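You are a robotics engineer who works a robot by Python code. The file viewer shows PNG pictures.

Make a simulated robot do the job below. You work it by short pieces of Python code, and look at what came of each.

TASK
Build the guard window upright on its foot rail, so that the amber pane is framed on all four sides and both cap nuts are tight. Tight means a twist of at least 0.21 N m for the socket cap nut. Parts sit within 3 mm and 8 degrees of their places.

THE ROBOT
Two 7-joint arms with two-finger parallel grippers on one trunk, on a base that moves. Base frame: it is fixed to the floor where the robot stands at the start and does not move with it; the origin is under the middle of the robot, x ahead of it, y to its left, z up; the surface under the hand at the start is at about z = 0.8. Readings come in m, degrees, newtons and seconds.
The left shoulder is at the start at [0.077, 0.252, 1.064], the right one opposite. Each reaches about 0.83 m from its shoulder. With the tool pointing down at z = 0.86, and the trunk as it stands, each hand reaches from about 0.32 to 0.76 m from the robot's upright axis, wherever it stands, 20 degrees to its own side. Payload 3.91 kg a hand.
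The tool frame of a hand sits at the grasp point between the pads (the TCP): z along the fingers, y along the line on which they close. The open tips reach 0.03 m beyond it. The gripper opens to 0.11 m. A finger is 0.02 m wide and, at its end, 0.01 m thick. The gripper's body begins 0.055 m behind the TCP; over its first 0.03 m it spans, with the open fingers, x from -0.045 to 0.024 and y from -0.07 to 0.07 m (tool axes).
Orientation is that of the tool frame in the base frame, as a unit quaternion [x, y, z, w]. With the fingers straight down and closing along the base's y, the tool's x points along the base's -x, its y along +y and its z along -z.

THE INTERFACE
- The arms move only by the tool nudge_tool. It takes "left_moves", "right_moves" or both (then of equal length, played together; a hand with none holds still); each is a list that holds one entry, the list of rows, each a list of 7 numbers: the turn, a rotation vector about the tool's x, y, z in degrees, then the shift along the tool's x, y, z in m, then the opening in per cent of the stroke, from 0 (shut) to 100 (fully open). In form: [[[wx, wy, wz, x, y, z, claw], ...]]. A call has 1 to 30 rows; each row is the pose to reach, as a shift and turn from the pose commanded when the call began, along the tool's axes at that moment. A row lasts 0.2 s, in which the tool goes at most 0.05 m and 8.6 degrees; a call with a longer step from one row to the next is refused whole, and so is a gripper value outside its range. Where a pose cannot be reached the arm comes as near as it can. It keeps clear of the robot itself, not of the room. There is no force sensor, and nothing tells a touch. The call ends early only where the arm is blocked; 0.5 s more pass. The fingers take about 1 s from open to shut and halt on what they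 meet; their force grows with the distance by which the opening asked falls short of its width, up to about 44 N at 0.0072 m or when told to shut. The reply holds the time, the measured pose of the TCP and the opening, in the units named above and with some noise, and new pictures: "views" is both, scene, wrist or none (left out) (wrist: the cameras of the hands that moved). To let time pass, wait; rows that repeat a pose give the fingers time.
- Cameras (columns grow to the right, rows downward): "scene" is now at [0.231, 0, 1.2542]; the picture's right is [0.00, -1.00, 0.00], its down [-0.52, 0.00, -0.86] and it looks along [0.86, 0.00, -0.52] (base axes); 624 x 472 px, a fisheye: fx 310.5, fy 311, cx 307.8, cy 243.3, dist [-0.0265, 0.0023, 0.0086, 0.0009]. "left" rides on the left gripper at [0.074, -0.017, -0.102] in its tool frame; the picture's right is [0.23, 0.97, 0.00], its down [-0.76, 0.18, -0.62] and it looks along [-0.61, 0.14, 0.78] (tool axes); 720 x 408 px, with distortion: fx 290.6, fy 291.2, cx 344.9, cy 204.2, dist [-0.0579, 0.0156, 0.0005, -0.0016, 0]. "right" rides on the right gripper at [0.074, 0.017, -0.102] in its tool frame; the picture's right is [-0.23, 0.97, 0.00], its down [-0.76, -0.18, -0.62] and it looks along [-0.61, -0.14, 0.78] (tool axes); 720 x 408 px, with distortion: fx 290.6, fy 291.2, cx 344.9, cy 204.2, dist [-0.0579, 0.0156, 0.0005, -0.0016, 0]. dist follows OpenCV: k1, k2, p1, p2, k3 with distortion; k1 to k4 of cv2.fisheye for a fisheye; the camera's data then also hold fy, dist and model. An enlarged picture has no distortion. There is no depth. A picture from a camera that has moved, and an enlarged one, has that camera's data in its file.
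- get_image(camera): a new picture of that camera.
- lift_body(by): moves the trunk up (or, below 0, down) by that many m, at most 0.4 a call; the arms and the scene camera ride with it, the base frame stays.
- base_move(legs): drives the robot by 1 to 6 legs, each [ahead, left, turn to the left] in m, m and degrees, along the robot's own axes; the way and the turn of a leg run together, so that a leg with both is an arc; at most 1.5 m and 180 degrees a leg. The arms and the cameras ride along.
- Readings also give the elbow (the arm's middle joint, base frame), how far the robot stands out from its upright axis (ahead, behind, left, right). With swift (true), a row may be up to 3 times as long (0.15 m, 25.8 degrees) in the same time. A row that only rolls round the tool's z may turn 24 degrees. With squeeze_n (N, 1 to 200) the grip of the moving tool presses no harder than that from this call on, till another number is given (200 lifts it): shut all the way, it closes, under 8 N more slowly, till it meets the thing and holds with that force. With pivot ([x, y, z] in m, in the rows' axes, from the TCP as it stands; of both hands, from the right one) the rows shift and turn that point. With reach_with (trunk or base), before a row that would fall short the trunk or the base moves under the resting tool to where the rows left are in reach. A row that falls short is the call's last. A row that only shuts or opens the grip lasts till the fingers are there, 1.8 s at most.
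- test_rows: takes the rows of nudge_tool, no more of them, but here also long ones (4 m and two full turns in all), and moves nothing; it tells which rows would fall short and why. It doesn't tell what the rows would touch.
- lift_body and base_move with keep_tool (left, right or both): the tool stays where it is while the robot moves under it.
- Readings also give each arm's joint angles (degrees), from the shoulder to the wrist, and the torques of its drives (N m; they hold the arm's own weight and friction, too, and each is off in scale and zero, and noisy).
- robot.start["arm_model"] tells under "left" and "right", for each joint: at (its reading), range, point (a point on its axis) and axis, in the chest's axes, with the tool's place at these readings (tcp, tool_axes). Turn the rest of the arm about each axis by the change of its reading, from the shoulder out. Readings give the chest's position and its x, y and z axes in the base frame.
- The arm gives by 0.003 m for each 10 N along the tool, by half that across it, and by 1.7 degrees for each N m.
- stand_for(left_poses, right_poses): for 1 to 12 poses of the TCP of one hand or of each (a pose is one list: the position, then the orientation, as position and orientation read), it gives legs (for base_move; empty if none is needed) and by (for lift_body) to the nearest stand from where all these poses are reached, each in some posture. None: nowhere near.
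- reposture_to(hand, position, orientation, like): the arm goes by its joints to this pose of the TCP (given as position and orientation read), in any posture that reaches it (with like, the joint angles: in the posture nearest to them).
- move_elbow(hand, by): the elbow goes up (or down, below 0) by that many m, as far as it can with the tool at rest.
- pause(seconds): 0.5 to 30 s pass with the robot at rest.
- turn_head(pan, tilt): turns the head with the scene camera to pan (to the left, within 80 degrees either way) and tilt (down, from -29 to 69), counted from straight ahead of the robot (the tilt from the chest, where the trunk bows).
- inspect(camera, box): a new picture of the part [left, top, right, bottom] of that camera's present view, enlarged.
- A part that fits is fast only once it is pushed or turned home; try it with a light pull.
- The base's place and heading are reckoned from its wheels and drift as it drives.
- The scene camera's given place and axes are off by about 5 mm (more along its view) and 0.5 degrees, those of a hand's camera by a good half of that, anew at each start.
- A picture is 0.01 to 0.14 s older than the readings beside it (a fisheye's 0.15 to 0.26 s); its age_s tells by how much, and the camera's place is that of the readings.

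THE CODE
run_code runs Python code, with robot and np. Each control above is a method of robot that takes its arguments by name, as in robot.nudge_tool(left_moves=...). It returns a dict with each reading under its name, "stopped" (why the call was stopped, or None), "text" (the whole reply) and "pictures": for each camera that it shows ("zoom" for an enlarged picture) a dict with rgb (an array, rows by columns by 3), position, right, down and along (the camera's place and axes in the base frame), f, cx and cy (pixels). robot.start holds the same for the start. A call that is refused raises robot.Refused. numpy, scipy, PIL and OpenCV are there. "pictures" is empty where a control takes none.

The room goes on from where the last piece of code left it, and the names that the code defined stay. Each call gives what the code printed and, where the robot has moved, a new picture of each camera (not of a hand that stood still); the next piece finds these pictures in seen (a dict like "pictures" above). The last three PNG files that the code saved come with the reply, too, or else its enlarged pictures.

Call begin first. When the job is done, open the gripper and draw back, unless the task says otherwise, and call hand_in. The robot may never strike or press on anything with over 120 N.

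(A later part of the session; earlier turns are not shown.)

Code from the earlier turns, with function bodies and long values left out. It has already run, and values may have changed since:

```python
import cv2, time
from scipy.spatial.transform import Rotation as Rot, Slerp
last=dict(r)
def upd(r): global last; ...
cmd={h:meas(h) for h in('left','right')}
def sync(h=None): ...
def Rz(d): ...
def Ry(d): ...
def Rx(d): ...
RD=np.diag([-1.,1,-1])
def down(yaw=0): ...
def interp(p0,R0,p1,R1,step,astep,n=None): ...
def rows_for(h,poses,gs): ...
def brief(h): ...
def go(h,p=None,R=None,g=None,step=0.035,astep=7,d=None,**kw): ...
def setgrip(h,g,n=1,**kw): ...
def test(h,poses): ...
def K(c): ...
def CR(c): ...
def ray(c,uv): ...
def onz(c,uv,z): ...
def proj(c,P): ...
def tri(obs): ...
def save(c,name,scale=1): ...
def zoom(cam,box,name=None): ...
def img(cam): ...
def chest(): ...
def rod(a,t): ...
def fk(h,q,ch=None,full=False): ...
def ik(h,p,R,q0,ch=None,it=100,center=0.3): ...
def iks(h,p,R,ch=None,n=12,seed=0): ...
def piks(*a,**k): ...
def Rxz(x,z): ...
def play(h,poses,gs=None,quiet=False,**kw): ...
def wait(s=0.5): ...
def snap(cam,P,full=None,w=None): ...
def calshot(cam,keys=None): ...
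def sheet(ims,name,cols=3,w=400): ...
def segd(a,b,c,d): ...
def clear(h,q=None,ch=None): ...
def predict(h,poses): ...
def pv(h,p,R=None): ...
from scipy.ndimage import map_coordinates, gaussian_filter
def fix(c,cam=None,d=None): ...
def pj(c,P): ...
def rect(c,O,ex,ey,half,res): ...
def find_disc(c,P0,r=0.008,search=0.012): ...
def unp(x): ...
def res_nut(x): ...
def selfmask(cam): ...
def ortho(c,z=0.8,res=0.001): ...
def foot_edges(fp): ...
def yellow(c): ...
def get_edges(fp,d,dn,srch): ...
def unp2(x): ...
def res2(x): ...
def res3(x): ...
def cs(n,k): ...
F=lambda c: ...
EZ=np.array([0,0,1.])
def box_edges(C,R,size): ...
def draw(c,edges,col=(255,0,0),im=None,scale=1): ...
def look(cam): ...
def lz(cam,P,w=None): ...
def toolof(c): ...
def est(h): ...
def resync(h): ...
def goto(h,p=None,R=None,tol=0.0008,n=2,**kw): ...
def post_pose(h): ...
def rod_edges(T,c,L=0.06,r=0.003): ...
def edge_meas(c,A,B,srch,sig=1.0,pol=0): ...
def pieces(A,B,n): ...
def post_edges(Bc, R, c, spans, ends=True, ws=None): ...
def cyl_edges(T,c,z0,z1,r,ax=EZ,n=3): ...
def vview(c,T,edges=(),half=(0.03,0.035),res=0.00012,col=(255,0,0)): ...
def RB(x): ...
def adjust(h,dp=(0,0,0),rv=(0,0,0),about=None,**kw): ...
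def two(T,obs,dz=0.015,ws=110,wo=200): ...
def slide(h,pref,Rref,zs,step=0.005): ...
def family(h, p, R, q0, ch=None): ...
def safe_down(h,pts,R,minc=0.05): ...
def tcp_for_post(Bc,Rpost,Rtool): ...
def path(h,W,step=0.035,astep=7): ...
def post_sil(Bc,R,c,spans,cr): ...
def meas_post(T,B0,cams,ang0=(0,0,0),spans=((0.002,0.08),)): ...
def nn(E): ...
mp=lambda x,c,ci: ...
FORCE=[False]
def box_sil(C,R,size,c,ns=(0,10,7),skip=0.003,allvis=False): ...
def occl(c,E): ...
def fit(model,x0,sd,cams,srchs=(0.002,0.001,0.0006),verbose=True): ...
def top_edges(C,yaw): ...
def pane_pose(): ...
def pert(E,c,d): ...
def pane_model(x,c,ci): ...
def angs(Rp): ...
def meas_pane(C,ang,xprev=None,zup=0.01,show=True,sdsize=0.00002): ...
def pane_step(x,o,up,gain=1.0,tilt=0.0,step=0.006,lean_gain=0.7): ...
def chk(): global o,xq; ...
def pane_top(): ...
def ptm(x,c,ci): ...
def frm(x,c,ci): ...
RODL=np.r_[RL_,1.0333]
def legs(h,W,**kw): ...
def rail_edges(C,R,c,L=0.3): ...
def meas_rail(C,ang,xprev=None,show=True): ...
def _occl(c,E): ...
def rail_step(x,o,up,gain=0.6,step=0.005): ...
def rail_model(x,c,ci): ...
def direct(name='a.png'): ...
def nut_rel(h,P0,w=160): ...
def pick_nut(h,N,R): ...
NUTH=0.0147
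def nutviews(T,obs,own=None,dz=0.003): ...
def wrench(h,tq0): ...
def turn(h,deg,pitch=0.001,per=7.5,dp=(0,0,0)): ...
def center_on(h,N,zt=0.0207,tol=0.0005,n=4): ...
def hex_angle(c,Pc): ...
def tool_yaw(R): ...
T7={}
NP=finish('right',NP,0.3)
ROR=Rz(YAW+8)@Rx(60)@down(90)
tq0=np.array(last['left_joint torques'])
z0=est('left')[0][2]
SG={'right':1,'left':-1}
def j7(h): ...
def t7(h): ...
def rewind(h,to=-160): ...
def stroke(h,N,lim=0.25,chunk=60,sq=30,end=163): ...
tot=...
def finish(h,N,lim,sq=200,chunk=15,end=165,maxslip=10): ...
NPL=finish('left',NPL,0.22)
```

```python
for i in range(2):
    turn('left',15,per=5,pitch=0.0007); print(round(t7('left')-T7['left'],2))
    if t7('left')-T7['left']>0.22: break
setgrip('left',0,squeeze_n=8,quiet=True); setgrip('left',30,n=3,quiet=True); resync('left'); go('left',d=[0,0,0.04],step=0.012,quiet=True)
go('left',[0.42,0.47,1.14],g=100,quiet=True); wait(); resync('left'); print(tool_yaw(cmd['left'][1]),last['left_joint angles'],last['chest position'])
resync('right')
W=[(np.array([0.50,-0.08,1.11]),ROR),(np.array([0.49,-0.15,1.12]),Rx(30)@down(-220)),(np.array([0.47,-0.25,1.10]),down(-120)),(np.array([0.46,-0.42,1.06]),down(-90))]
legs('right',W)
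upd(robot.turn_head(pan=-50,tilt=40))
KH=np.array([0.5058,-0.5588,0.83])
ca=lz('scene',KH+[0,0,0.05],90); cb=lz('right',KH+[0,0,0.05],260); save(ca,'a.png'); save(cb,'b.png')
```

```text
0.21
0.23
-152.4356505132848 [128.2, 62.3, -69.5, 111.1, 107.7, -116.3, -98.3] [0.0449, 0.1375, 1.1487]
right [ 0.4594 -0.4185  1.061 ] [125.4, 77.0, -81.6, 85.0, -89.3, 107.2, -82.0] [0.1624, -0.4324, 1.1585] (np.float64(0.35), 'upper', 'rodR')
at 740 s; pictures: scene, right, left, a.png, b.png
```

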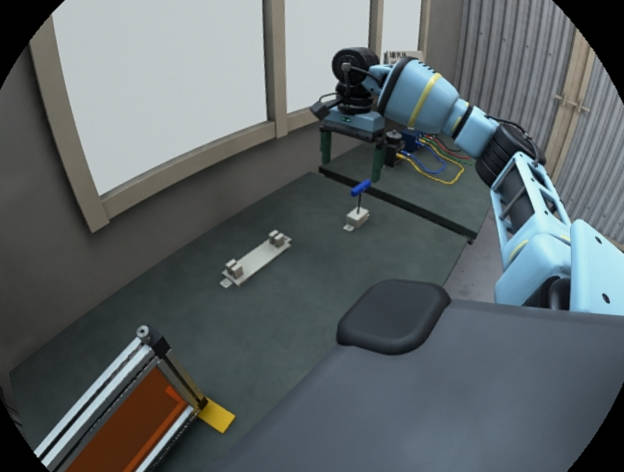

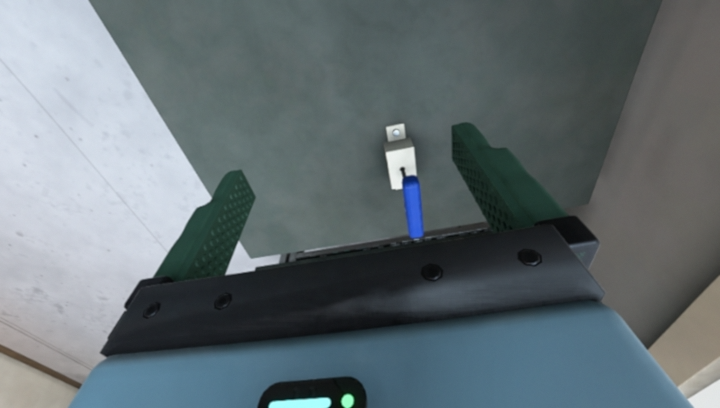

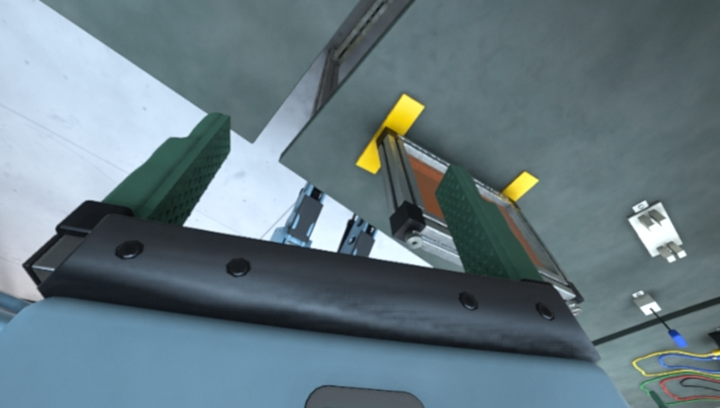

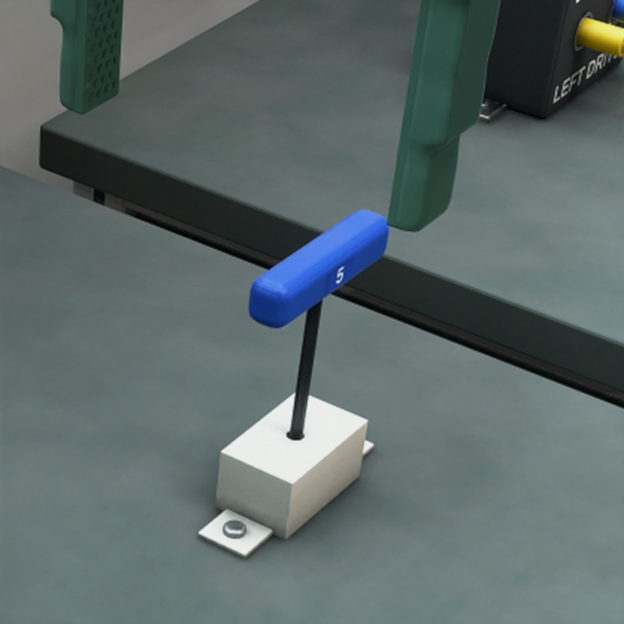

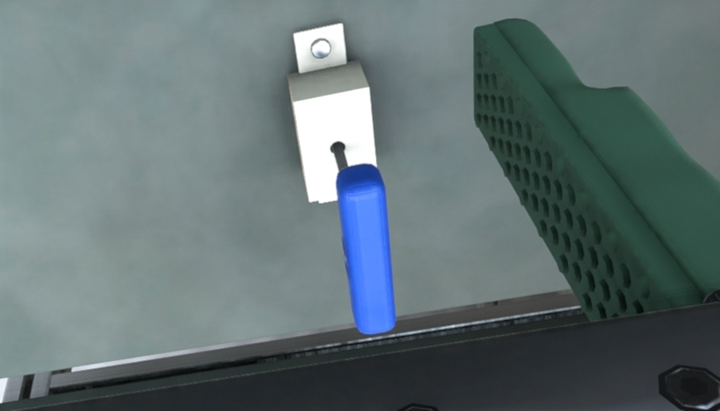

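```python
legs('right',[(np.array([0.42,-0.545,0.96]),Ry(-25)@down(0))])
cc=lz('right',KH+[0,0,0.05],260); save(cc,'a.png')
print('hole',tri([(ca,(295,436)),(cb,(337.5,148))]))
```

```text
right hand would fall short: row 1 (row 1: joint 7 at its end (1 is at the shoulder); short by 0.026 m and 14.0 degrees; another posture of the arm reaches the last pose; with reach_with the robot looks for a place from which the rows are in reach)
hole (array([ 0.5048, -0.56  ,  0.828 ]), [array([-2.9,  1. ]), array([-1.4,  2.2])])
at 740 s; pictures: scene, a.png
```

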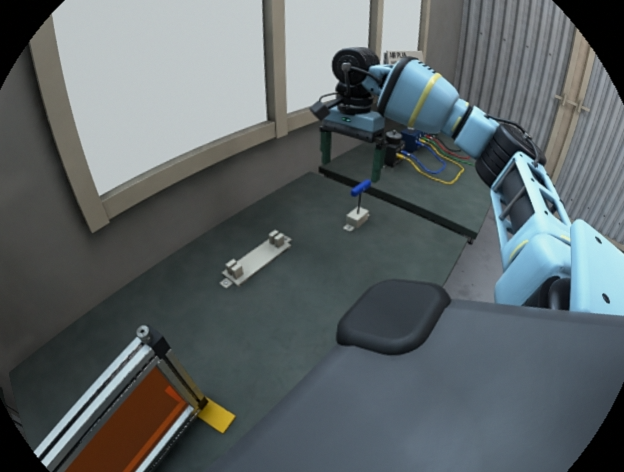

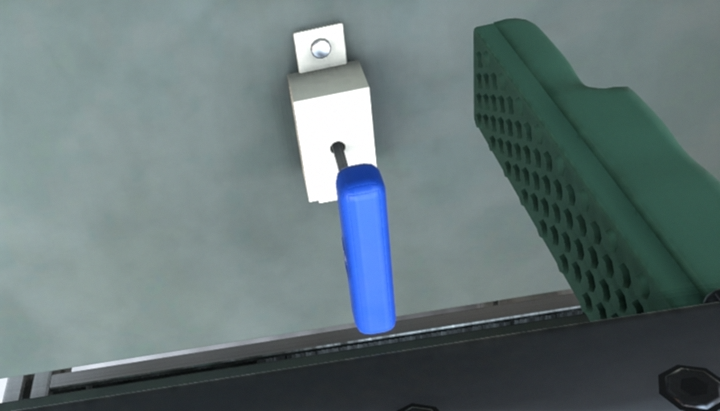

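```python
go('right',[0.46,-0.32,1.08],quiet=True)
r=upd(robot.base_move(legs=[[0,-0.12,0]])); print(r['stopped'],last['robot x, y, heading']); wait(); resync('right'); resync('left'); print(cmd['right'][0],cmd['left'][0])
legs('right',[(np.array([0.50,-0.46,1.02]),down(-90))])
cb=lz('right',KH+[0,0,0.06],280)
legs('right',[(np.array([0.42,-0.53,0.98]),Rz(-18)@Ry(-22)@RD)])
cc=lz('right',KH+[0,0,0.055],280); ca=lz('scene',KH+[0,0,0.05],90)
save(cb,'a.png'); save(cc,'b.png')
```

```text
None [0.0012, 0.0176, 0.2]
[ 0.4636 -0.4381  1.0776] [0.4187 0.3507 1.1388]
right [ 0.4996 -0.4632  1.0211] [118.7, 70.0, -80.4, 89.5, -89.5, 101.6, -70.2] [0.2061, -0.5364, 1.1476] (np.float64(0.412), 'upper', 'rodR')
right [ 0.4191 -0.5272  0.9794] [109.9, 97.6, -80.9, 114.7, -101.3, 74.2, -143.0] [0.0504, -0.5662, 1.1449] (np.float64(0.412), 'upper', 'rodR')
at 749 s; pictures: scene, right, left, a.png, b.png
```

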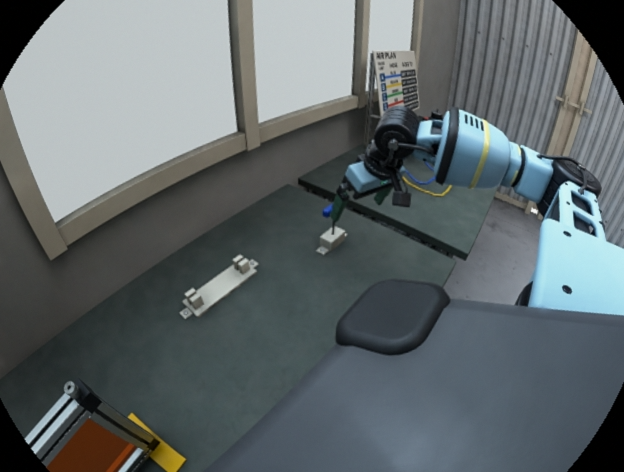

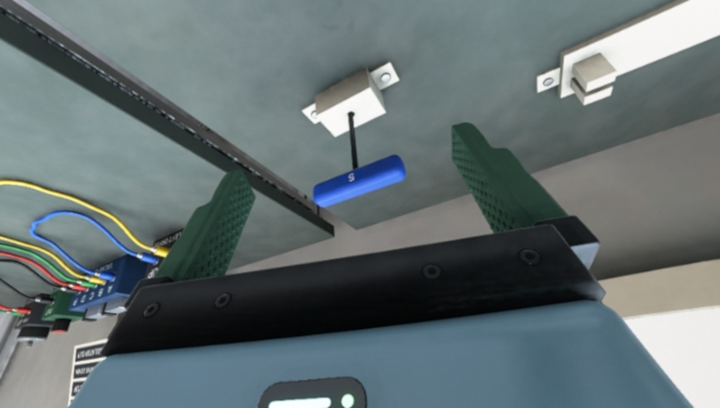

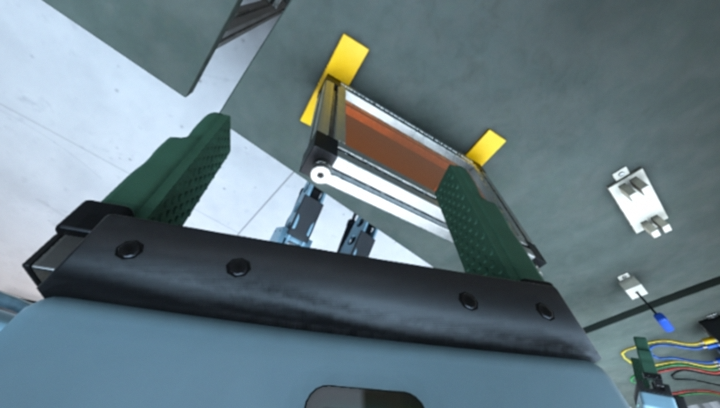

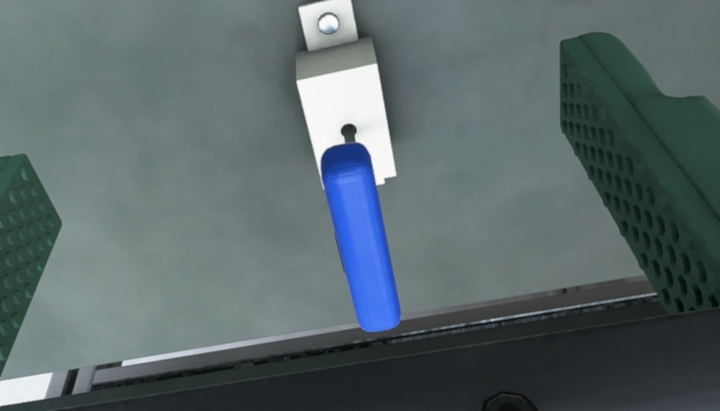

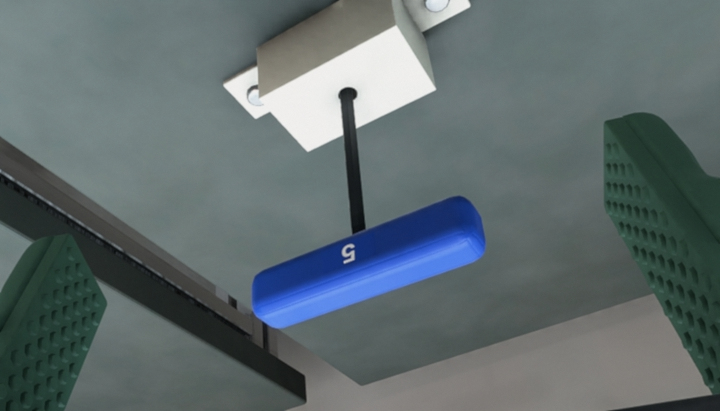

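```python
Hc=tri([(cb,(360,243)),(cc,(370,262))]); print(Hc); KHo=tri([(cb,(348.5,131)),(cc,(347.5,94))]); print(KHo)
def rbox_sil(C,R,size,r,c,ns=(1,5,1)):
    h=np.array(size)/2-r; v=R.T@(c['position']-C); out=[]
    for ax in range(3):
        a,b=[i for i in range(3) if i!=ax]
        for sa in(1,-1):
            for sb in(1,-1):
                P=np.zeros(3);P[a]=sa*h[a];P[b]=sb*h[b]; d=v-P; n=np.zeros(3); n[a]=-d[b]; n[b]=d[a]; n/=np.linalg.norm(n)
                if n[a]*sa+n[b]*sb<0: n=-n
                ok=FORCE[0] or (n[a]*sa>=0 and n[b]*sb>=0)
                A=P+n*r;B=A.copy();A[ax]=-h[ax];B[ax]=h[ax]
                out+=[e if ok else None for e in pieces(C+R@A,C+R@B,ns[ax])]
    return out
def key_model(x,c,ci):
    R=Rot.from_rotvec(x[3:6]).as_matrix(); E=rbox_sil(x[:3],R,x[6:9],x[9],c)
    if ci==1: E+=cyl_edges(x[:3],c,-0.065,-0.025,0.0027,ax=R[:,2],n=4)
    else: E+=cyl_edges(x[:3],c,-0.07,-0.062,0.0027,ax=R[:,2],n=1)
    return E
xk=fit(key_model,np.r_[Hc[0],0,0,0,.018,.08,.018,.005],[.003]*3+[.05]*3+[.003,.005,.003,.001],[cb,cc],srchs=(0.004,0.002,0.001)); print(xk,np.degrees(xk[3:6]))
sheet([draw(c,nn(key_model(xk,c,i))) for i,c in enumerate((cb,cc))],'a.png',2,600)
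```

```text
(array([ 0.5055, -0.5584,  0.9096]), [array([-1.3, -4.2]), array([-2.8,  4.1])])
(array([ 0.5065, -0.5588,  0.8274]), [array([-0.6, -1.6]), array([-1.2,  1.7])])
  fit n [15, 22] med|r| mm 0.039 inl 0.81
[ 0.5066 -0.561   0.9079  0.0304 -0.0044  0.0052  0.0176  0.0842  0.0199  0.0058] [ 1.7404 -0.2539  0.2986]
at 749 s; pictures: a.png
```

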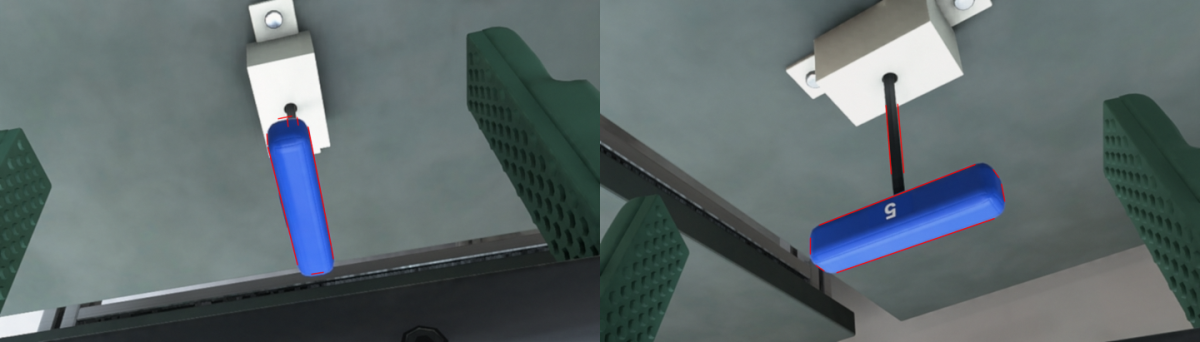

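```python
Rk=Rot.from_rotvec([0.028,-0.002,0.004]).as_matrix(); KC=np.array([0.5064,-0.5608,0.9085]); KHOLE=KHo[0].copy()
RG=Rxz(Rk[:,1],-Rk[:,2])
legs('right',[(KC+[-0.03,0.01,0.10],down(-80))]); 
goto('right',KC+Rk[:,2]*0.06,RG,g=45,n=1)
goto('right',KC+Rk[:,2]*0.008,RG,step=0.012,n=3,tol=0.0008)
c=lz('right',KC,300); save(c,'a.png')
setgrip('right',22,n=3,quiet=True); setgrip('right',0,squeeze_n=10,quiet=True); setgrip('right',0,n=3,squeeze_n=200); wait()
pg,Rg=est('right'); KEY_GRASP=(pg.copy(),Rg.copy()); KEY_T=(Rg.T@(KC-pg),Rg.T@Rk); print(KEY_T); cmd['right']=(pg,Rg); KEY_BASE=list(last['robot x, y, heading'])
go('right',d=Rk[:,2]*0.04,step=0.005); wait()
save(lz('scene',KH+[0,0,0.06],90),'b.png')
```

```text
right [ 0.4769 -0.55    1.0101] [111.8, 75.8, -73.3, 81.4, -92.8, 101.6, -95.1] [0.1745, -0.5458, 1.1362] (np.float64(0.412), 'upper', 'rodR')
right at [ 0.5097 -0.5628  0.9678] err [ 3.4 -0.3 -0.7] [-0.02 -0.01 -0.1 ] w 0.0498 q [108.0, 70.4, -74.1, 70.8, -93.7, 96.3, -90.0] clear 0.412
right at [ 0.507  -0.5596  0.9178] err [0.6 1.4 1.3] [-0.02 -0.02 -0.18] w 0.0498 q [102.0, 70.6, -75.1, 71.3, -93.3, 89.4, -89.9] clear 0.412
right t 765.3 p [ 0.5058 -0.5599  0.9167] err mm [-1.2 -0.3 -1.1] rot err [ 0.12  0.06 -0.05] w 0.0171 q [102.0, 70.6, -75.1, 71.3, -93.3, 89.4, -89.9]
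(array([-0.0013, -0.0005,  0.0092]), array([[ 0.0031,  1.    , -0.0005],
       [ 1.    , -0.0031, -0.0001],
       [-0.0001, -0.0005, -1.    ]]))
right t 767.8 p [ 0.5068 -0.5615  0.9556] err mm [-0.  -0.7 -2.1] rot err [ 0.13  0.03 -0.05] w 0.0171 q [105.7, 70.7, -73.3, 71.6, -93.9, 94.9, -89.7]
at 768 s; pictures: scene, right, a.png, b.png
```

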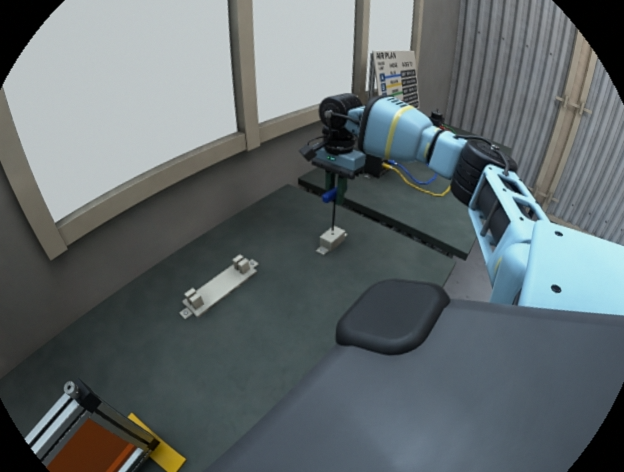

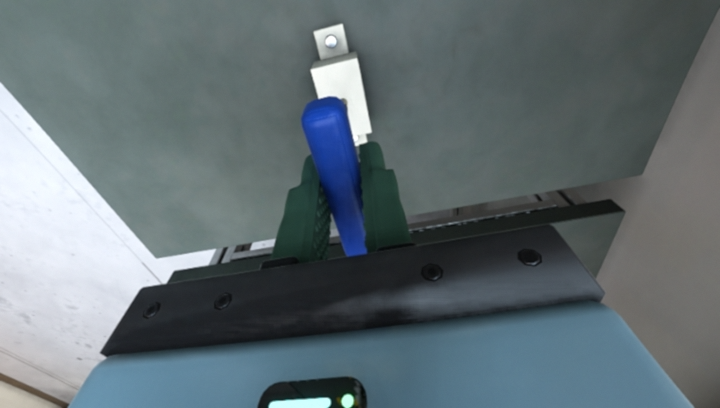

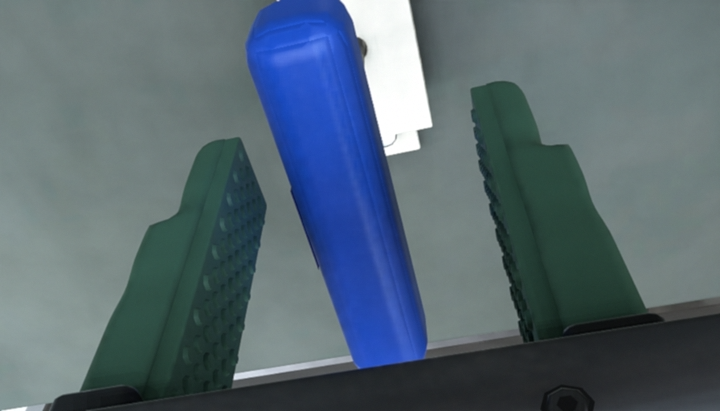

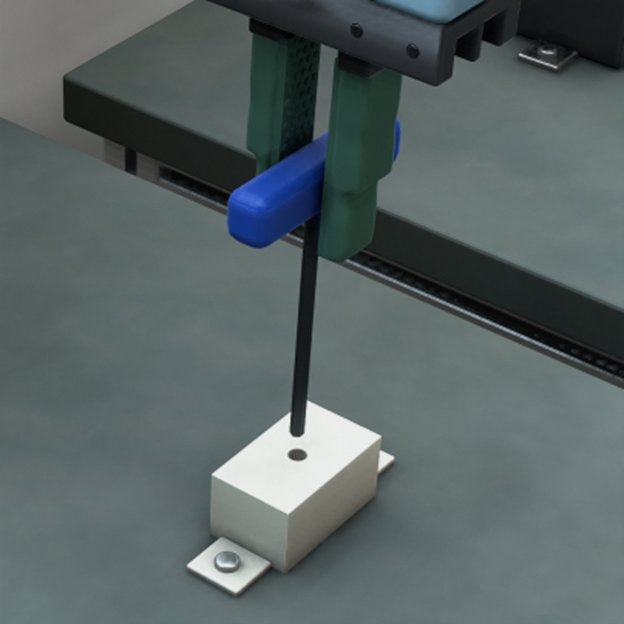

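```python
go('right',[0.50,-0.45,1.10],down(-90),step=0.025,quiet=True); go('right',[0.50,-0.30,1.15],quiet=True)
upd(robot.lift_body(by=0.05)); wait(); resync('right'); resync('left')
r=upd(robot.base_move(legs=[[0,0.14,0]])); print(r['stopped'],last['robot x, y, heading'],last['chest position']); wait(); resync('right'); resync('left'); print(cmd['right'][0],cmd['left'][0])
upd(robot.turn_head(pan=0,tilt=42))
for k,P in(('R',NP),('L',NPL)):
    c=lz('scene',np.r_[P[:2],1.0402],52); Pc,rad,q,vis=find_disc(c,np.r_[P[:2],1.0402],r=0.0084); print(k,Pc,rad,q,hex_angle(c,Pc))
    if k=='R': NTR=Pc; vr=rect(c,Pc,[0,-1,0],[-1,0,0],0.01,0.00005)[0]
    else: NTL=Pc; vl=rect(c,Pc,[0,-1,0],[-1,0,0],0.01,0.00005)[0]
save(np.hstack([vl,vr]),'a.png')
```

```text
None [-0.0017, 0.1523, -0.0] [0.0269, 0.1544, 1.2049]
[ 0.4997 -0.1662  1.199 ] [0.42   0.4876 1.1882]
R [0.4206 0.0629 1.0402] 0.008354762780236504 0.9305555555555556 (np.float64(51.55281291470744), np.float64(0.635446352482636))
L [0.365  0.3271 1.0402] 0.008315699523033161 0.9027777777777778 (np.float64(56.30364295535824), np.float64(0.4974726601150379))
at 778 s; pictures: scene, right, left, a.png
```

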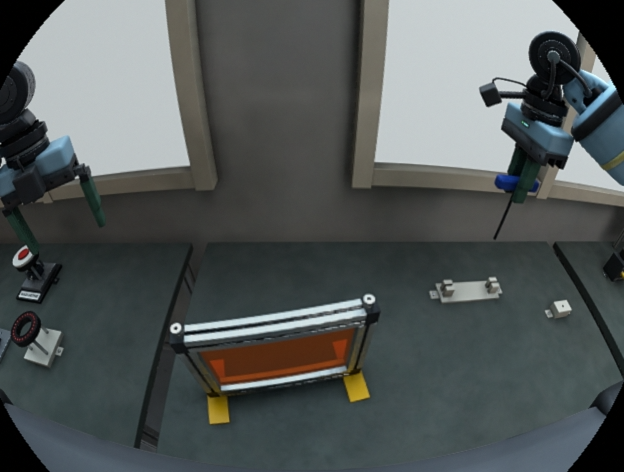

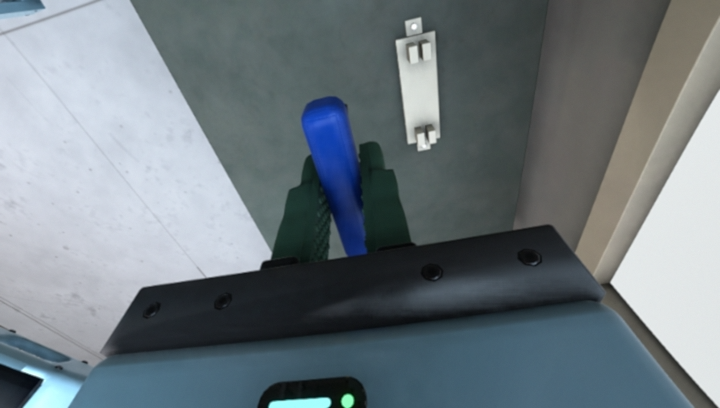

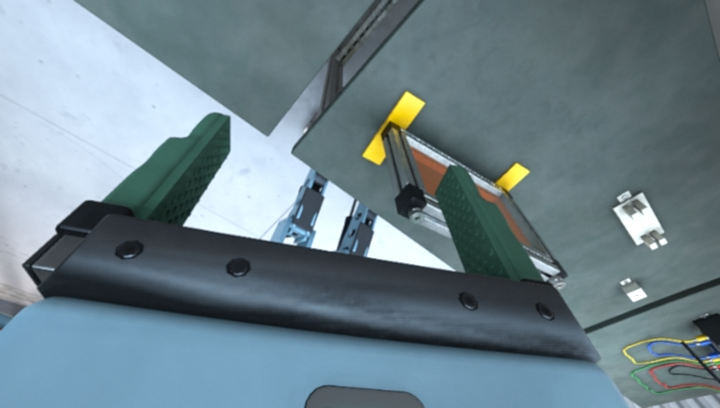

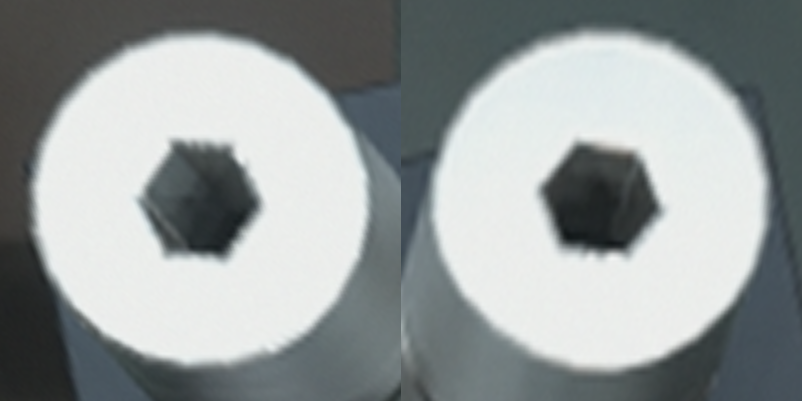

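```python
OBS={'rodR':(NTR*[1,1,0]+[0,0,.8],NTR),'rodL':(NTL*[1,1,0]+[0,0,.8],NTL),'top':(NTL,NTR)}
RO4=Rz(-22)@Rx(-60)@down(-90); dirv=Rz(-22)@np.array([0,-1.,0]); pO4=NTR-dirv*0.125; pO4[2]=1.10
W=[(np.array([0.50,0.36,1.17]),down(-112)),(np.array([0.49,0.26,1.14]),RO4),(pO4,RO4)]
print(predict('left',path('left',W))); legs('left',W)
KL=0.117
print(predict('right',path('right',[(NTR+[0,0,KL+0.04],down(0))])))
legs('right',[(NTR+[0.03,-0.08,KL+0.05],down(0))]) and goto('right',NTR+[0,0,KL+0.02],down(0),n=0,step=0.02)
cs_=lz('scene',NTR+[0,0,0.018],52); cl_=lz('left',NTR+[0,0,0.018],120)
save(np.hstack([vview(c,NTR+[0,0,0.018],half=(0.014,0.024),res=0.00007) for c in(cs_,cl_)]),'a.png')
```

```text
(((np.float64(0.099), 'hand', 'top'), np.float64(0.0), 36), array([ 95.,  32., -68.,  91., 128., -70., -60.]), np.float64(0.0), 1)
left [0.4698 0.1779 1.102 ] [100.7, 33.4, -76.6, 90.9, 134.2, -66.1, -64.1] [0.3371, 0.5683, 1.1559] (np.float64(0.102), 'hand', 'top')
(((np.float64(0.192), 'hand', 'rodR'), np.float64(0.0), 10), array([ 128.,   27.,  -79.,  102.,  -70.,  105., -101.]), np.float64(0.0), 0)
right [ 0.4512 -0.0166  1.2063] [133.6, 37.5, -87.6, 99.9, -67.8, 103.2, -114.4] [0.3001, -0.2752, 1.3162] (np.float64(0.213), 'hand', 'rodR')
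right at [0.4183 0.0631 1.1775] err [-2.3  0.2  0.3] [ 0.13 -0.29  0.23] w 0.0171 q [132.6, 28.5, -87.5, 104.9, -67.4, 97.3, -101.8] clear 0.173
at 790 s; pictures: scene, right, left, a.png
```

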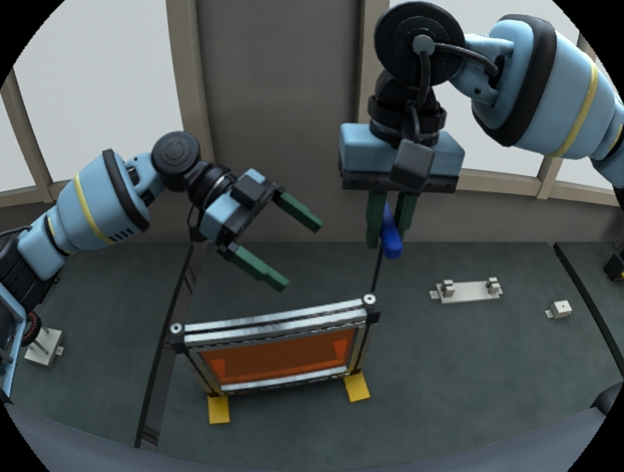

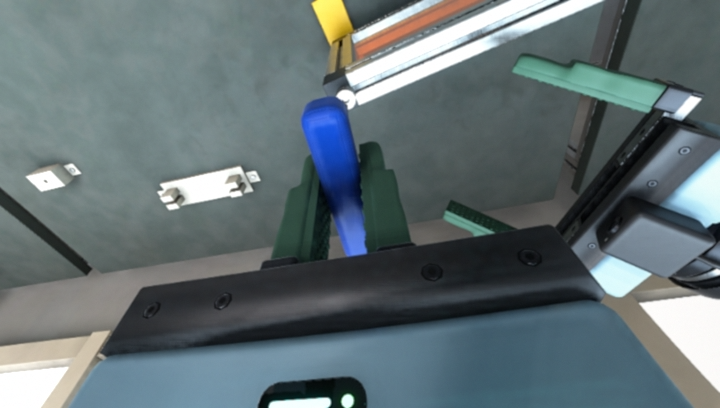

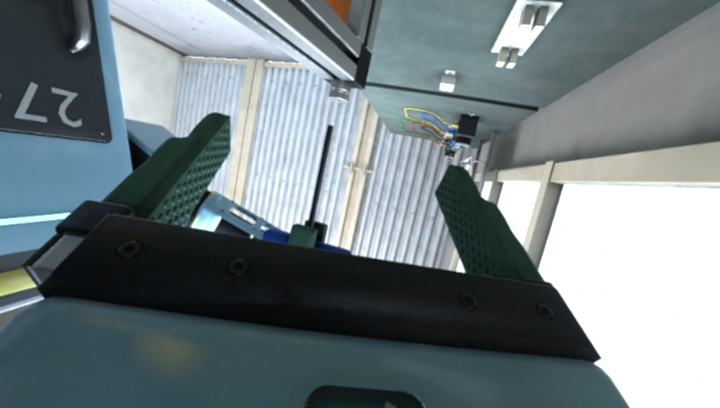

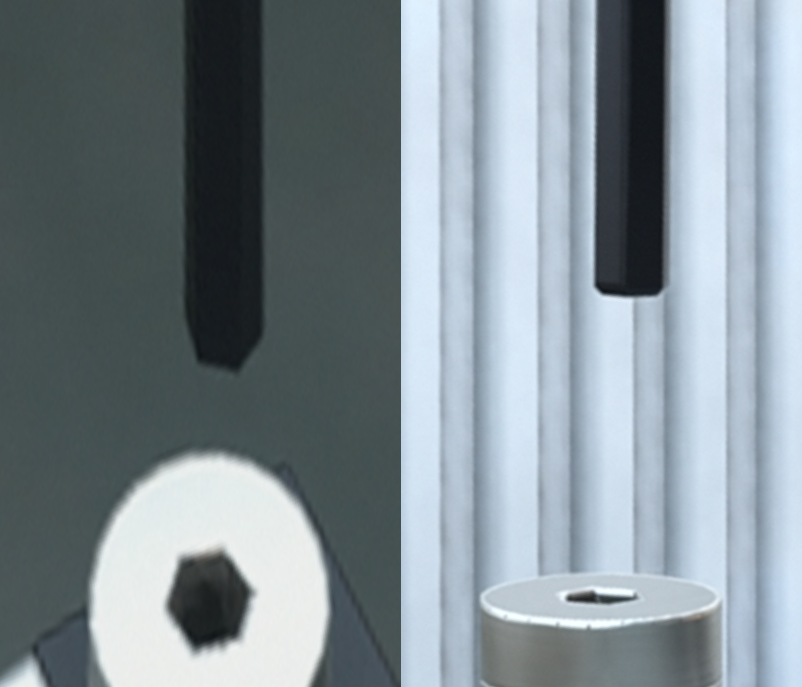

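```python
def hexsil(T,ax,yawc,c,z0,z1,n):
    out=[]; dv=T-c['position']; e1=np.cross(dv,EZ); e1/=np.linalg.norm(e1)
    hw=max(abs((Rz(yawc+60*k)@[0.00285,0,0])@e1) for k in range(3))
    return [e for s in(1,-1) for e in pieces(T+s*hw*e1+ax*z0,T+s*hw*e1+ax*z1,n)]
def circ(C,r,n=12,L=0.0015): 
    return [(C+Rz(a)@[r,-L,0],C+Rz(a)@[r,L,0]) for a in np.arange(0,360,360/n)]
def meas_key(N,tip0,obs='left',show=True):
    yawc=tool_yaw(cmd['right'][1]); cams=[lz('scene',N+[0,0,0.018],52),lz(obs,N+[0,0,0.012],120)]
    def mn(x,c,ci):
        if ci==0: return [e for a,e in zip(range(0,360,30),circ(x[:3],0.00835))]
        dv=N-c['position']; e1=np.cross(dv,EZ); e1/=np.linalg.norm(e1); e2=np.cross(EZ,e1)
        return cyl_edges(x[:3],c,-0.013,-0.001,0.0085,n=3)+[(x[:3]+e2*0.0082-e1*0.002,x[:3]+e2*0.0082+e1*0.002)]
    xn=fit(mn,N,[.002,.002,.002],cams,srchs=(0.003,0.0012,0.0006),verbose=False)
    def mk(x,c,ci):
        ax=np.r_[x[3:5],1.]; T=x[:3]; lo=max(0.003,xn[2]+0.012-tip0[2])
        E=hexsil(T,ax,yawc,c,lo,lo+0.022,4)
        if ci==1:
            dv=N-c['position']; e1=np.cross(dv,EZ); e1/=np.linalg.norm(e1); e2=np.cross(EZ,e1)
            E.append((T-e2*0.002-e1*0.0012,T-e2*0.002+e1*0.0012) if (tip0[2]>xn[2]+0.0035 or FORCE[0]) else None)
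        return E
    xk=fit(mk,np.r_[tip0,0,0],[.003,.003,.002,.02,.02],cams,srchs=(0.0024,0.0012,0.0006),verbose=False)
    print('tip-socket mm',np.round((xk[:3]-xn)*1e3,2),'lean',np.round(np.degrees(xk[3:5]),2),'nut',xn,'yaw',round(yawc,1))
    if show: save(np.hstack([vview(c,N+[0,0,0.008],mn(xn,c,i)+mk(xk,c,i),half=(0.014,0.018),res=0.00007) for i,c in enumerate(cams)]),'a.png')
    return xk,xn
goto('right',NTR+[-0.0008,0.001,KL+0.012],down(21),n=0,step=0.01)
p,R=est('right'); tip0=p+R@np.array([-0.0015,-0.0003,KL]); print(tip0)
xk,xn=meas_key(NTR,tip0); print(R.T@(xk[:3]-p))
```

```text
right at [0.4202 0.0629 1.1706] err [ 0.5 -1.   1.4] [ 0.06  0.04 -0.09] w 0.0171 q [129.4, 28.4, -85.6, 105.0, -69.4, 98.4, -122.0] clear 0.163
[0.4216 0.0633 1.0536]
tip-socket mm [ 0.78 -0.73 14.66] lean [-0.1   0.21] nut [0.4214 0.062  1.039 ] yaw 20.9
[-0.0012 -0.0024  0.1169]
at 792 s; pictures: scene, right, a.png
```

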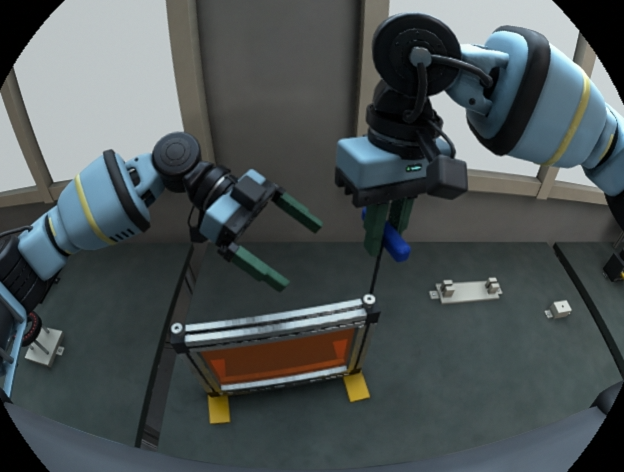

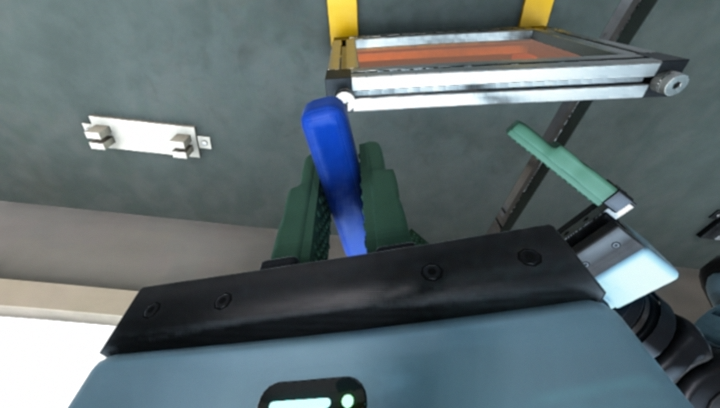

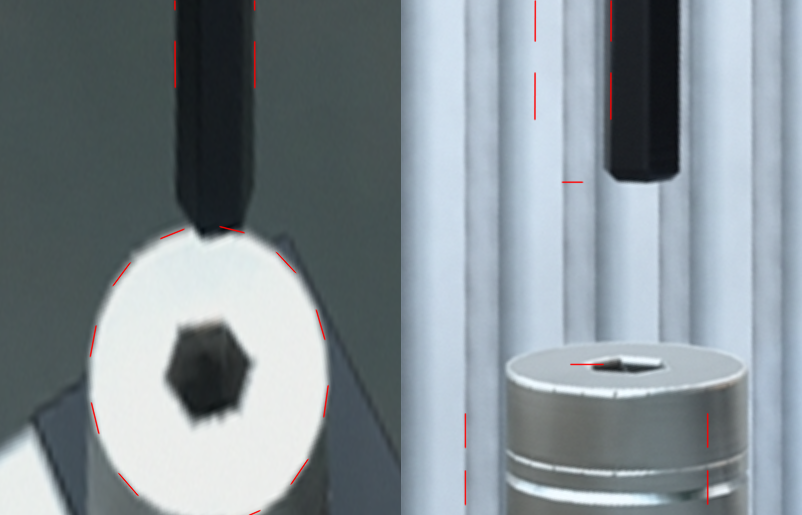

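```python
def key_center(im,res,r0,r1):
    g=gaussian_filter(im.astype(float).mean(2),1.0); prof=g[r0:r1].mean(0); n=int(0.005/res)
    k=np.convolve(prof,np.ones(n)/n,'same'); k[:n]=k[-n:]=999; i0=k.argmin(); cs=[]
    for a in np.linspace(r0,r1,5).astype(int)[:-1]:
        pr=g[a:a+(r1-r0)//4].mean(0); d=np.gradient(pr); w=int(0.0008/res); hw=int(0.0027/res)
        L=d[i0-hw-w:i0-hw+w]; Rr=d[i0+hw-w:i0+hw+w]
        wl=np.clip(-L-0.5*(-L).max(),0,None); wr=np.clip(Rr-0.5*Rr.max(),0,None); xs_=np.arange(2*w)
        cs.append((a+(r1-r0)/8,(i0-hw-w+(wl@xs_)/wl.sum()+i0+hw-w+(wr@xs_)/wr.sum())/2))
    cs=np.array(cs); return cs[:,1].mean(),np.polyfit(cs[:,0],cs[:,1],1)[0],i0
def meas_key(N,gap0,obs='left',show=True,ref=None):
    res=0.00006; half=(0.016,0.02); T=N+[0,0,0.008]; cams=[lz('scene',T+[0,0,0.008],52),lz(obs,T,120)]; A=[];b=[];ims=[]; row=lambda z:int((half[1]-(z-0.008))/res)
    for i,c in enumerate(cams):
        im=vview(c,T,half=half,res=res); dv=T-c['position']; e1=np.cross(dv,EZ); e1/=np.linalg.norm(e1)
        lo=max(gap0+0.005,0.013 if i==0 else 0.005); kc,sl,i0=key_center(im,res,row(min(lo+0.012,0.0275)),row(lo))
        if i==0:
            Pc,rad,q,_=find_disc(c,N,r=0.0084,search=0.005); nc=(half[0]+(Pc-T)@e1)/res
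        else:
            g=im.astype(float).mean(2); sd_=gaussian_filter(np.abs(np.diff(g[row(-0.0035):row(-0.0105)],axis=0)).sum(0),1); n=int(0.017/res)
            s=np.minimum(sd_,np.percentile(sd_,62)); k=np.convolve(s,np.ones(n)/n,'same'); nc=np.mean(np.where(k>k.max()-0.005*(k.max()-s.min()))[0])-0.5*(n%2==0)
            col=g[:,int(kc)-15:int(kc)+15].mean(1); tipr=np.argmax(col>70); 
            cc_=g[:,[int(nc-0.0065/res),int(nc+0.0065/res)]].mean(1); dd=np.abs(np.gradient(gaussian_filter(cc_,1.5))); 
            gap=half[1]+0.008-tipr*res
        A.append(e1[:2]); b.append((kc-nc)*res); im=im.copy()
        cv2.line(im,(int(round(kc)),0),(int(round(kc)),row(0.012)),(255,0,0),1)
        for s_ in(-1,0,1): x_=int(round(nc+s_*0.0085/res)); cv2.line(im,(x_,row(0.001)),(x_,row(-0.006)),(0,255,0),1)
        ims.append(im)
    d=np.linalg.solve(np.array(A),np.array(b)); print('key-nut mm',np.round(d*1e3,2),'views',np.round(np.array(b)*1e3,2),'tip z',round(gap*1e3,1))
    if show: save(np.hstack(ims),'a.png',0.8)
    return d,gap
d,gap=meas_key(NTR,0.0135)
```

```text
key-nut mm [-1.2  -0.03] views [0.4  1.13] tip z 13.3
at 792 s; pictures: a.png
```

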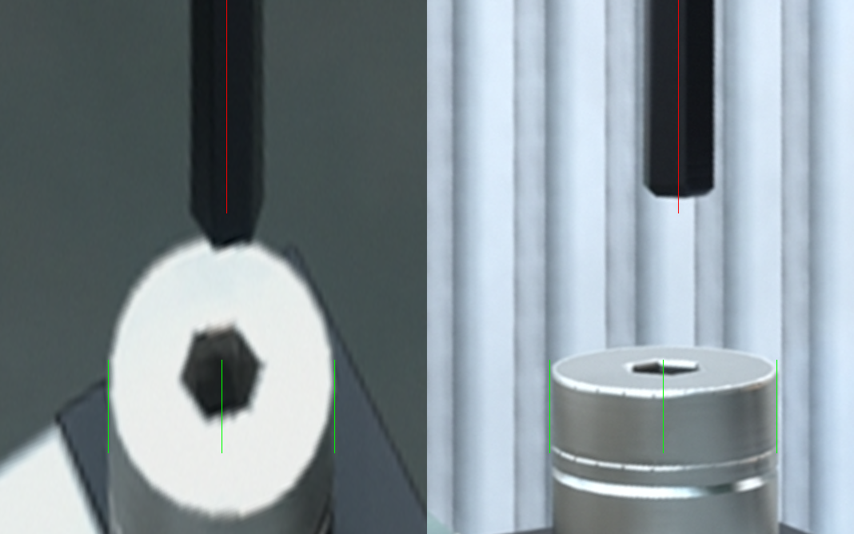

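```python
def servo_key(N,d,gap,obs='left',tg=0.0015,tol=0.0003,n=9):
    for i in range(n):
        t=max(tg,gap-0.008) if gap>0.006 else tg
        adjust('right',np.r_[-(0.8 if np.linalg.norm(d)>0.0012 else 0.55)*d,(t-gap)*(1 if abs(t-gap)>0.002 else 0.5)],step=0.002)
        d,gap=meas_key(N,t,obs)
        if np.linalg.norm(d)>0.004: break
        if np.linalg.norm(d)<tol and gap<0.0028: break
    return d,gap
d,gap=servo_key(NTR,d,gap); print(last['right_joint torques'],tool_yaw(est('right')[1]))
```

```text
key-nut mm [0.33 0.5 ] views [-0.58 -0.15] tip z 5.1
key-nut mm [0.38 0.57] views [-0.66 -0.17] tip z 2.4
key-nut mm [0.39 0.53] views [-0.62 -0.2 ] tip z 1.1
key-nut mm [-0.44  0.43] views [-0.27  0.55] tip z 1.1
key-nut mm [-0.56 -0.56] views [0.71 0.35] tip z 1.1
key-nut mm [-0.54 -0.51] views [0.66 0.35] tip z 1.1
key-nut mm [-0.51 -0.52] views [0.65 0.32] tip z 1.9
key-nut mm [ 0.48 -0.48] views [ 0.3  -0.61] tip z 1.6
key-nut mm [0.43 0.56] views [-0.66 -0.22] tip z 1.2
[23.46, 0.95, 11.32, -3.24, 0.0, -0.12, -0.13] 20.884489248649487
at 802 s; pictures: scene, right, a.png
```

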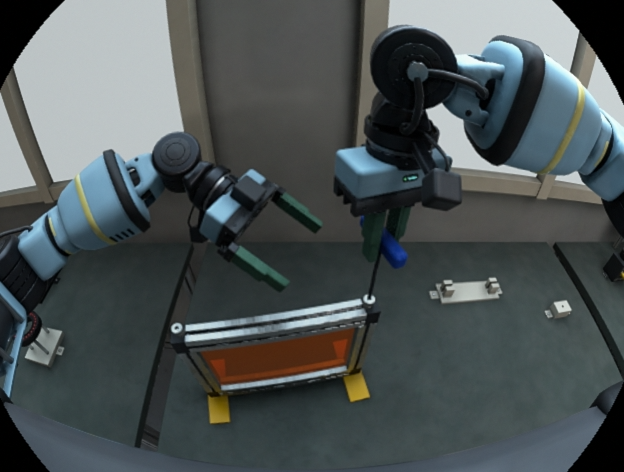

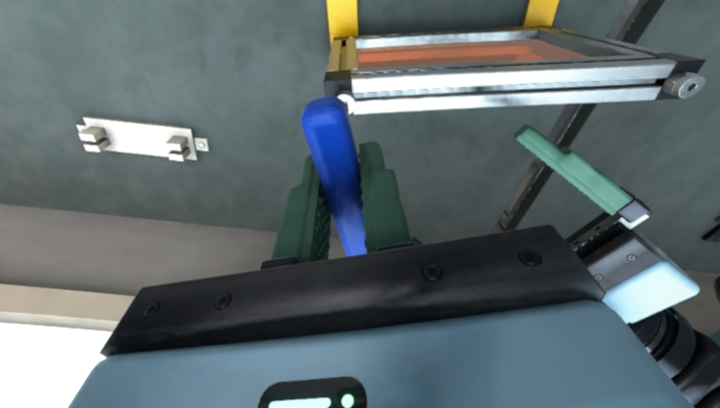

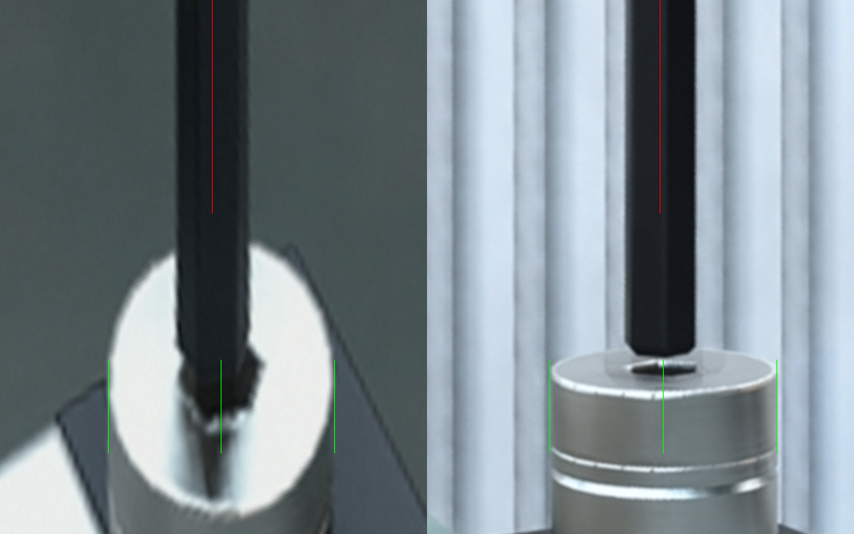

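```python
tq0=np.array(last['right_joint torques']); z0=est('right')[0][2]; zc0=cmd['right'][0][2]
def plunge(dzs,fmax=5):
    for dz in dzs:
        adjust('right',[0,0,dz],step=0.001); w=wrench('right',tq0); print('cmd',round((cmd['right'][0][2]-zc0)*1e3,1),'est',round((est('right')[0][2]-z0)*1e3,1),np.round(w,2))
        if w[2]>fmax: break
def keyview(N,obs='left'):
    T=N+[0,0,0.004]; save(np.hstack([vview(c,T,half=(0.016,0.016),res=0.00008) for c in(lz('scene',T,52),lz(obs,T,120))]),'a.png')
plunge([-0.001]*4); keyview(NTR)
```

```text
cmd -1.0 est -1.7 [-0.72 -1.84 -0.61  0.38 -0.19 -0.03]
cmd -2.0 est -1.8 [-0.2   0.36  4.1  -0.07 -0.12 -0.01]
cmd -3.0 est -1.8 [ 0.19 -0.53  7.79  0.05 -0.06 -0.04]
at 805 s; pictures: scene, a.png
```

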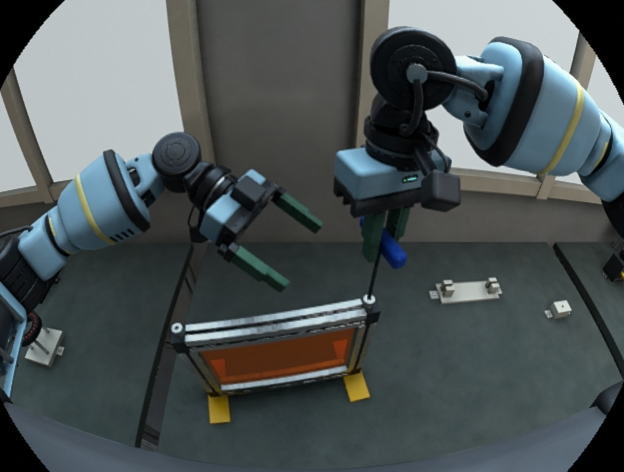

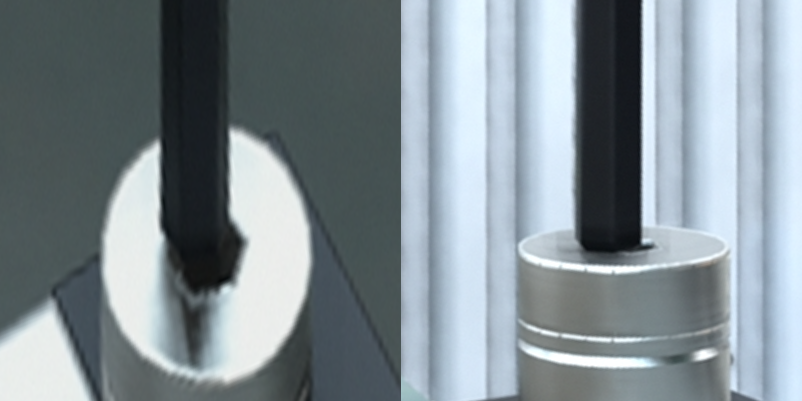

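```python
adjust('right',[0,0,0.001],step=0.001); print(np.round(wrench('right',tq0),2))
for dp in([-0.001,0,0],[-0.0008,-0.0006,0]):
    adjust('right',dp,step=0.0005); print('est',round((est('right')[0][2]-z0)*1e3,1),np.round(wrench('right',tq0),2)); d,gap=meas_key(NTR,0.0)
keyview(NTR)
```

```text
[-0.18 -0.2   4.89  0.06 -0.16 -0.04]
est -3.5 [-0.92 -1.24 -0.19  0.2  -0.15 -0.02]
key-nut mm [0.22 0.34] views [-0.39 -0.1 ] tip z -0.4
est -3.5 [-0.69  0.25  1.86  0.07 -0.34 -0.04]
key-nut mm [-0.53 -0.19] views [0.35 0.44] tip z -0.2
at 808 s; pictures: scene, a.png
```

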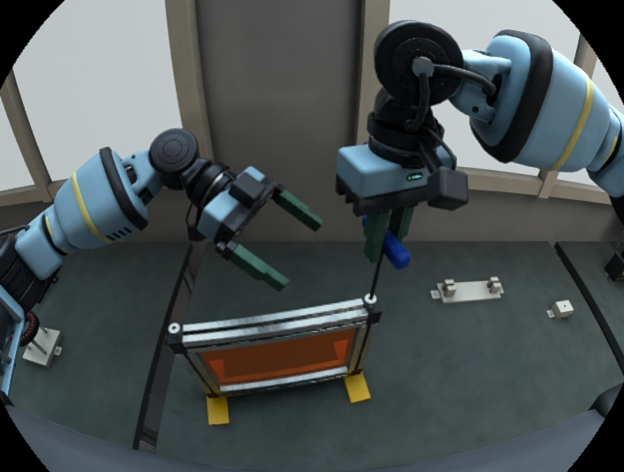

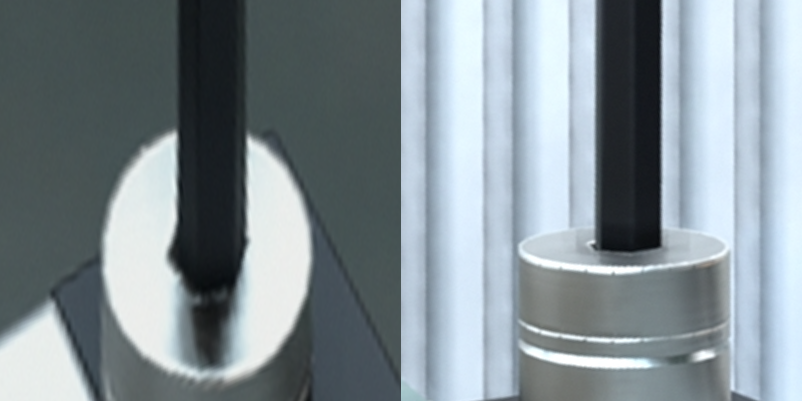

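```python
adjust('right',[0.0004,0.0002,0],step=0.0005)
plunge([-0.001]*8); keyview(NTR)
```

```text
cmd -3.0 est -4.2 [-0.81 -0.71  0.17  0.26 -0.37 -0.05]
cmd -4.0 est -6.0 [-1.83 -0.12 -0.32  0.34 -0.4  -0.05]
cmd -5.0 est -6.9 [ 0.75 -0.49  1.23  0.27 -0.24 -0.02]
cmd -6.0 est -8.0 [ 0.23  1.88  1.84  0.12 -0.27 -0.02]
cmd -7.0 est -8.6 [-0.09 -0.33  4.48  0.33 -0.17 -0.02]
cmd -8.0 est -8.6 [-0.77 -0.53  4.31  0.37 -0.33 -0.02]
cmd -9.0 est -8.6 [-0.93 -0.84  7.53  0.32 -0.28 -0.01]
at 816 s; pictures: scene, right, a.png
```

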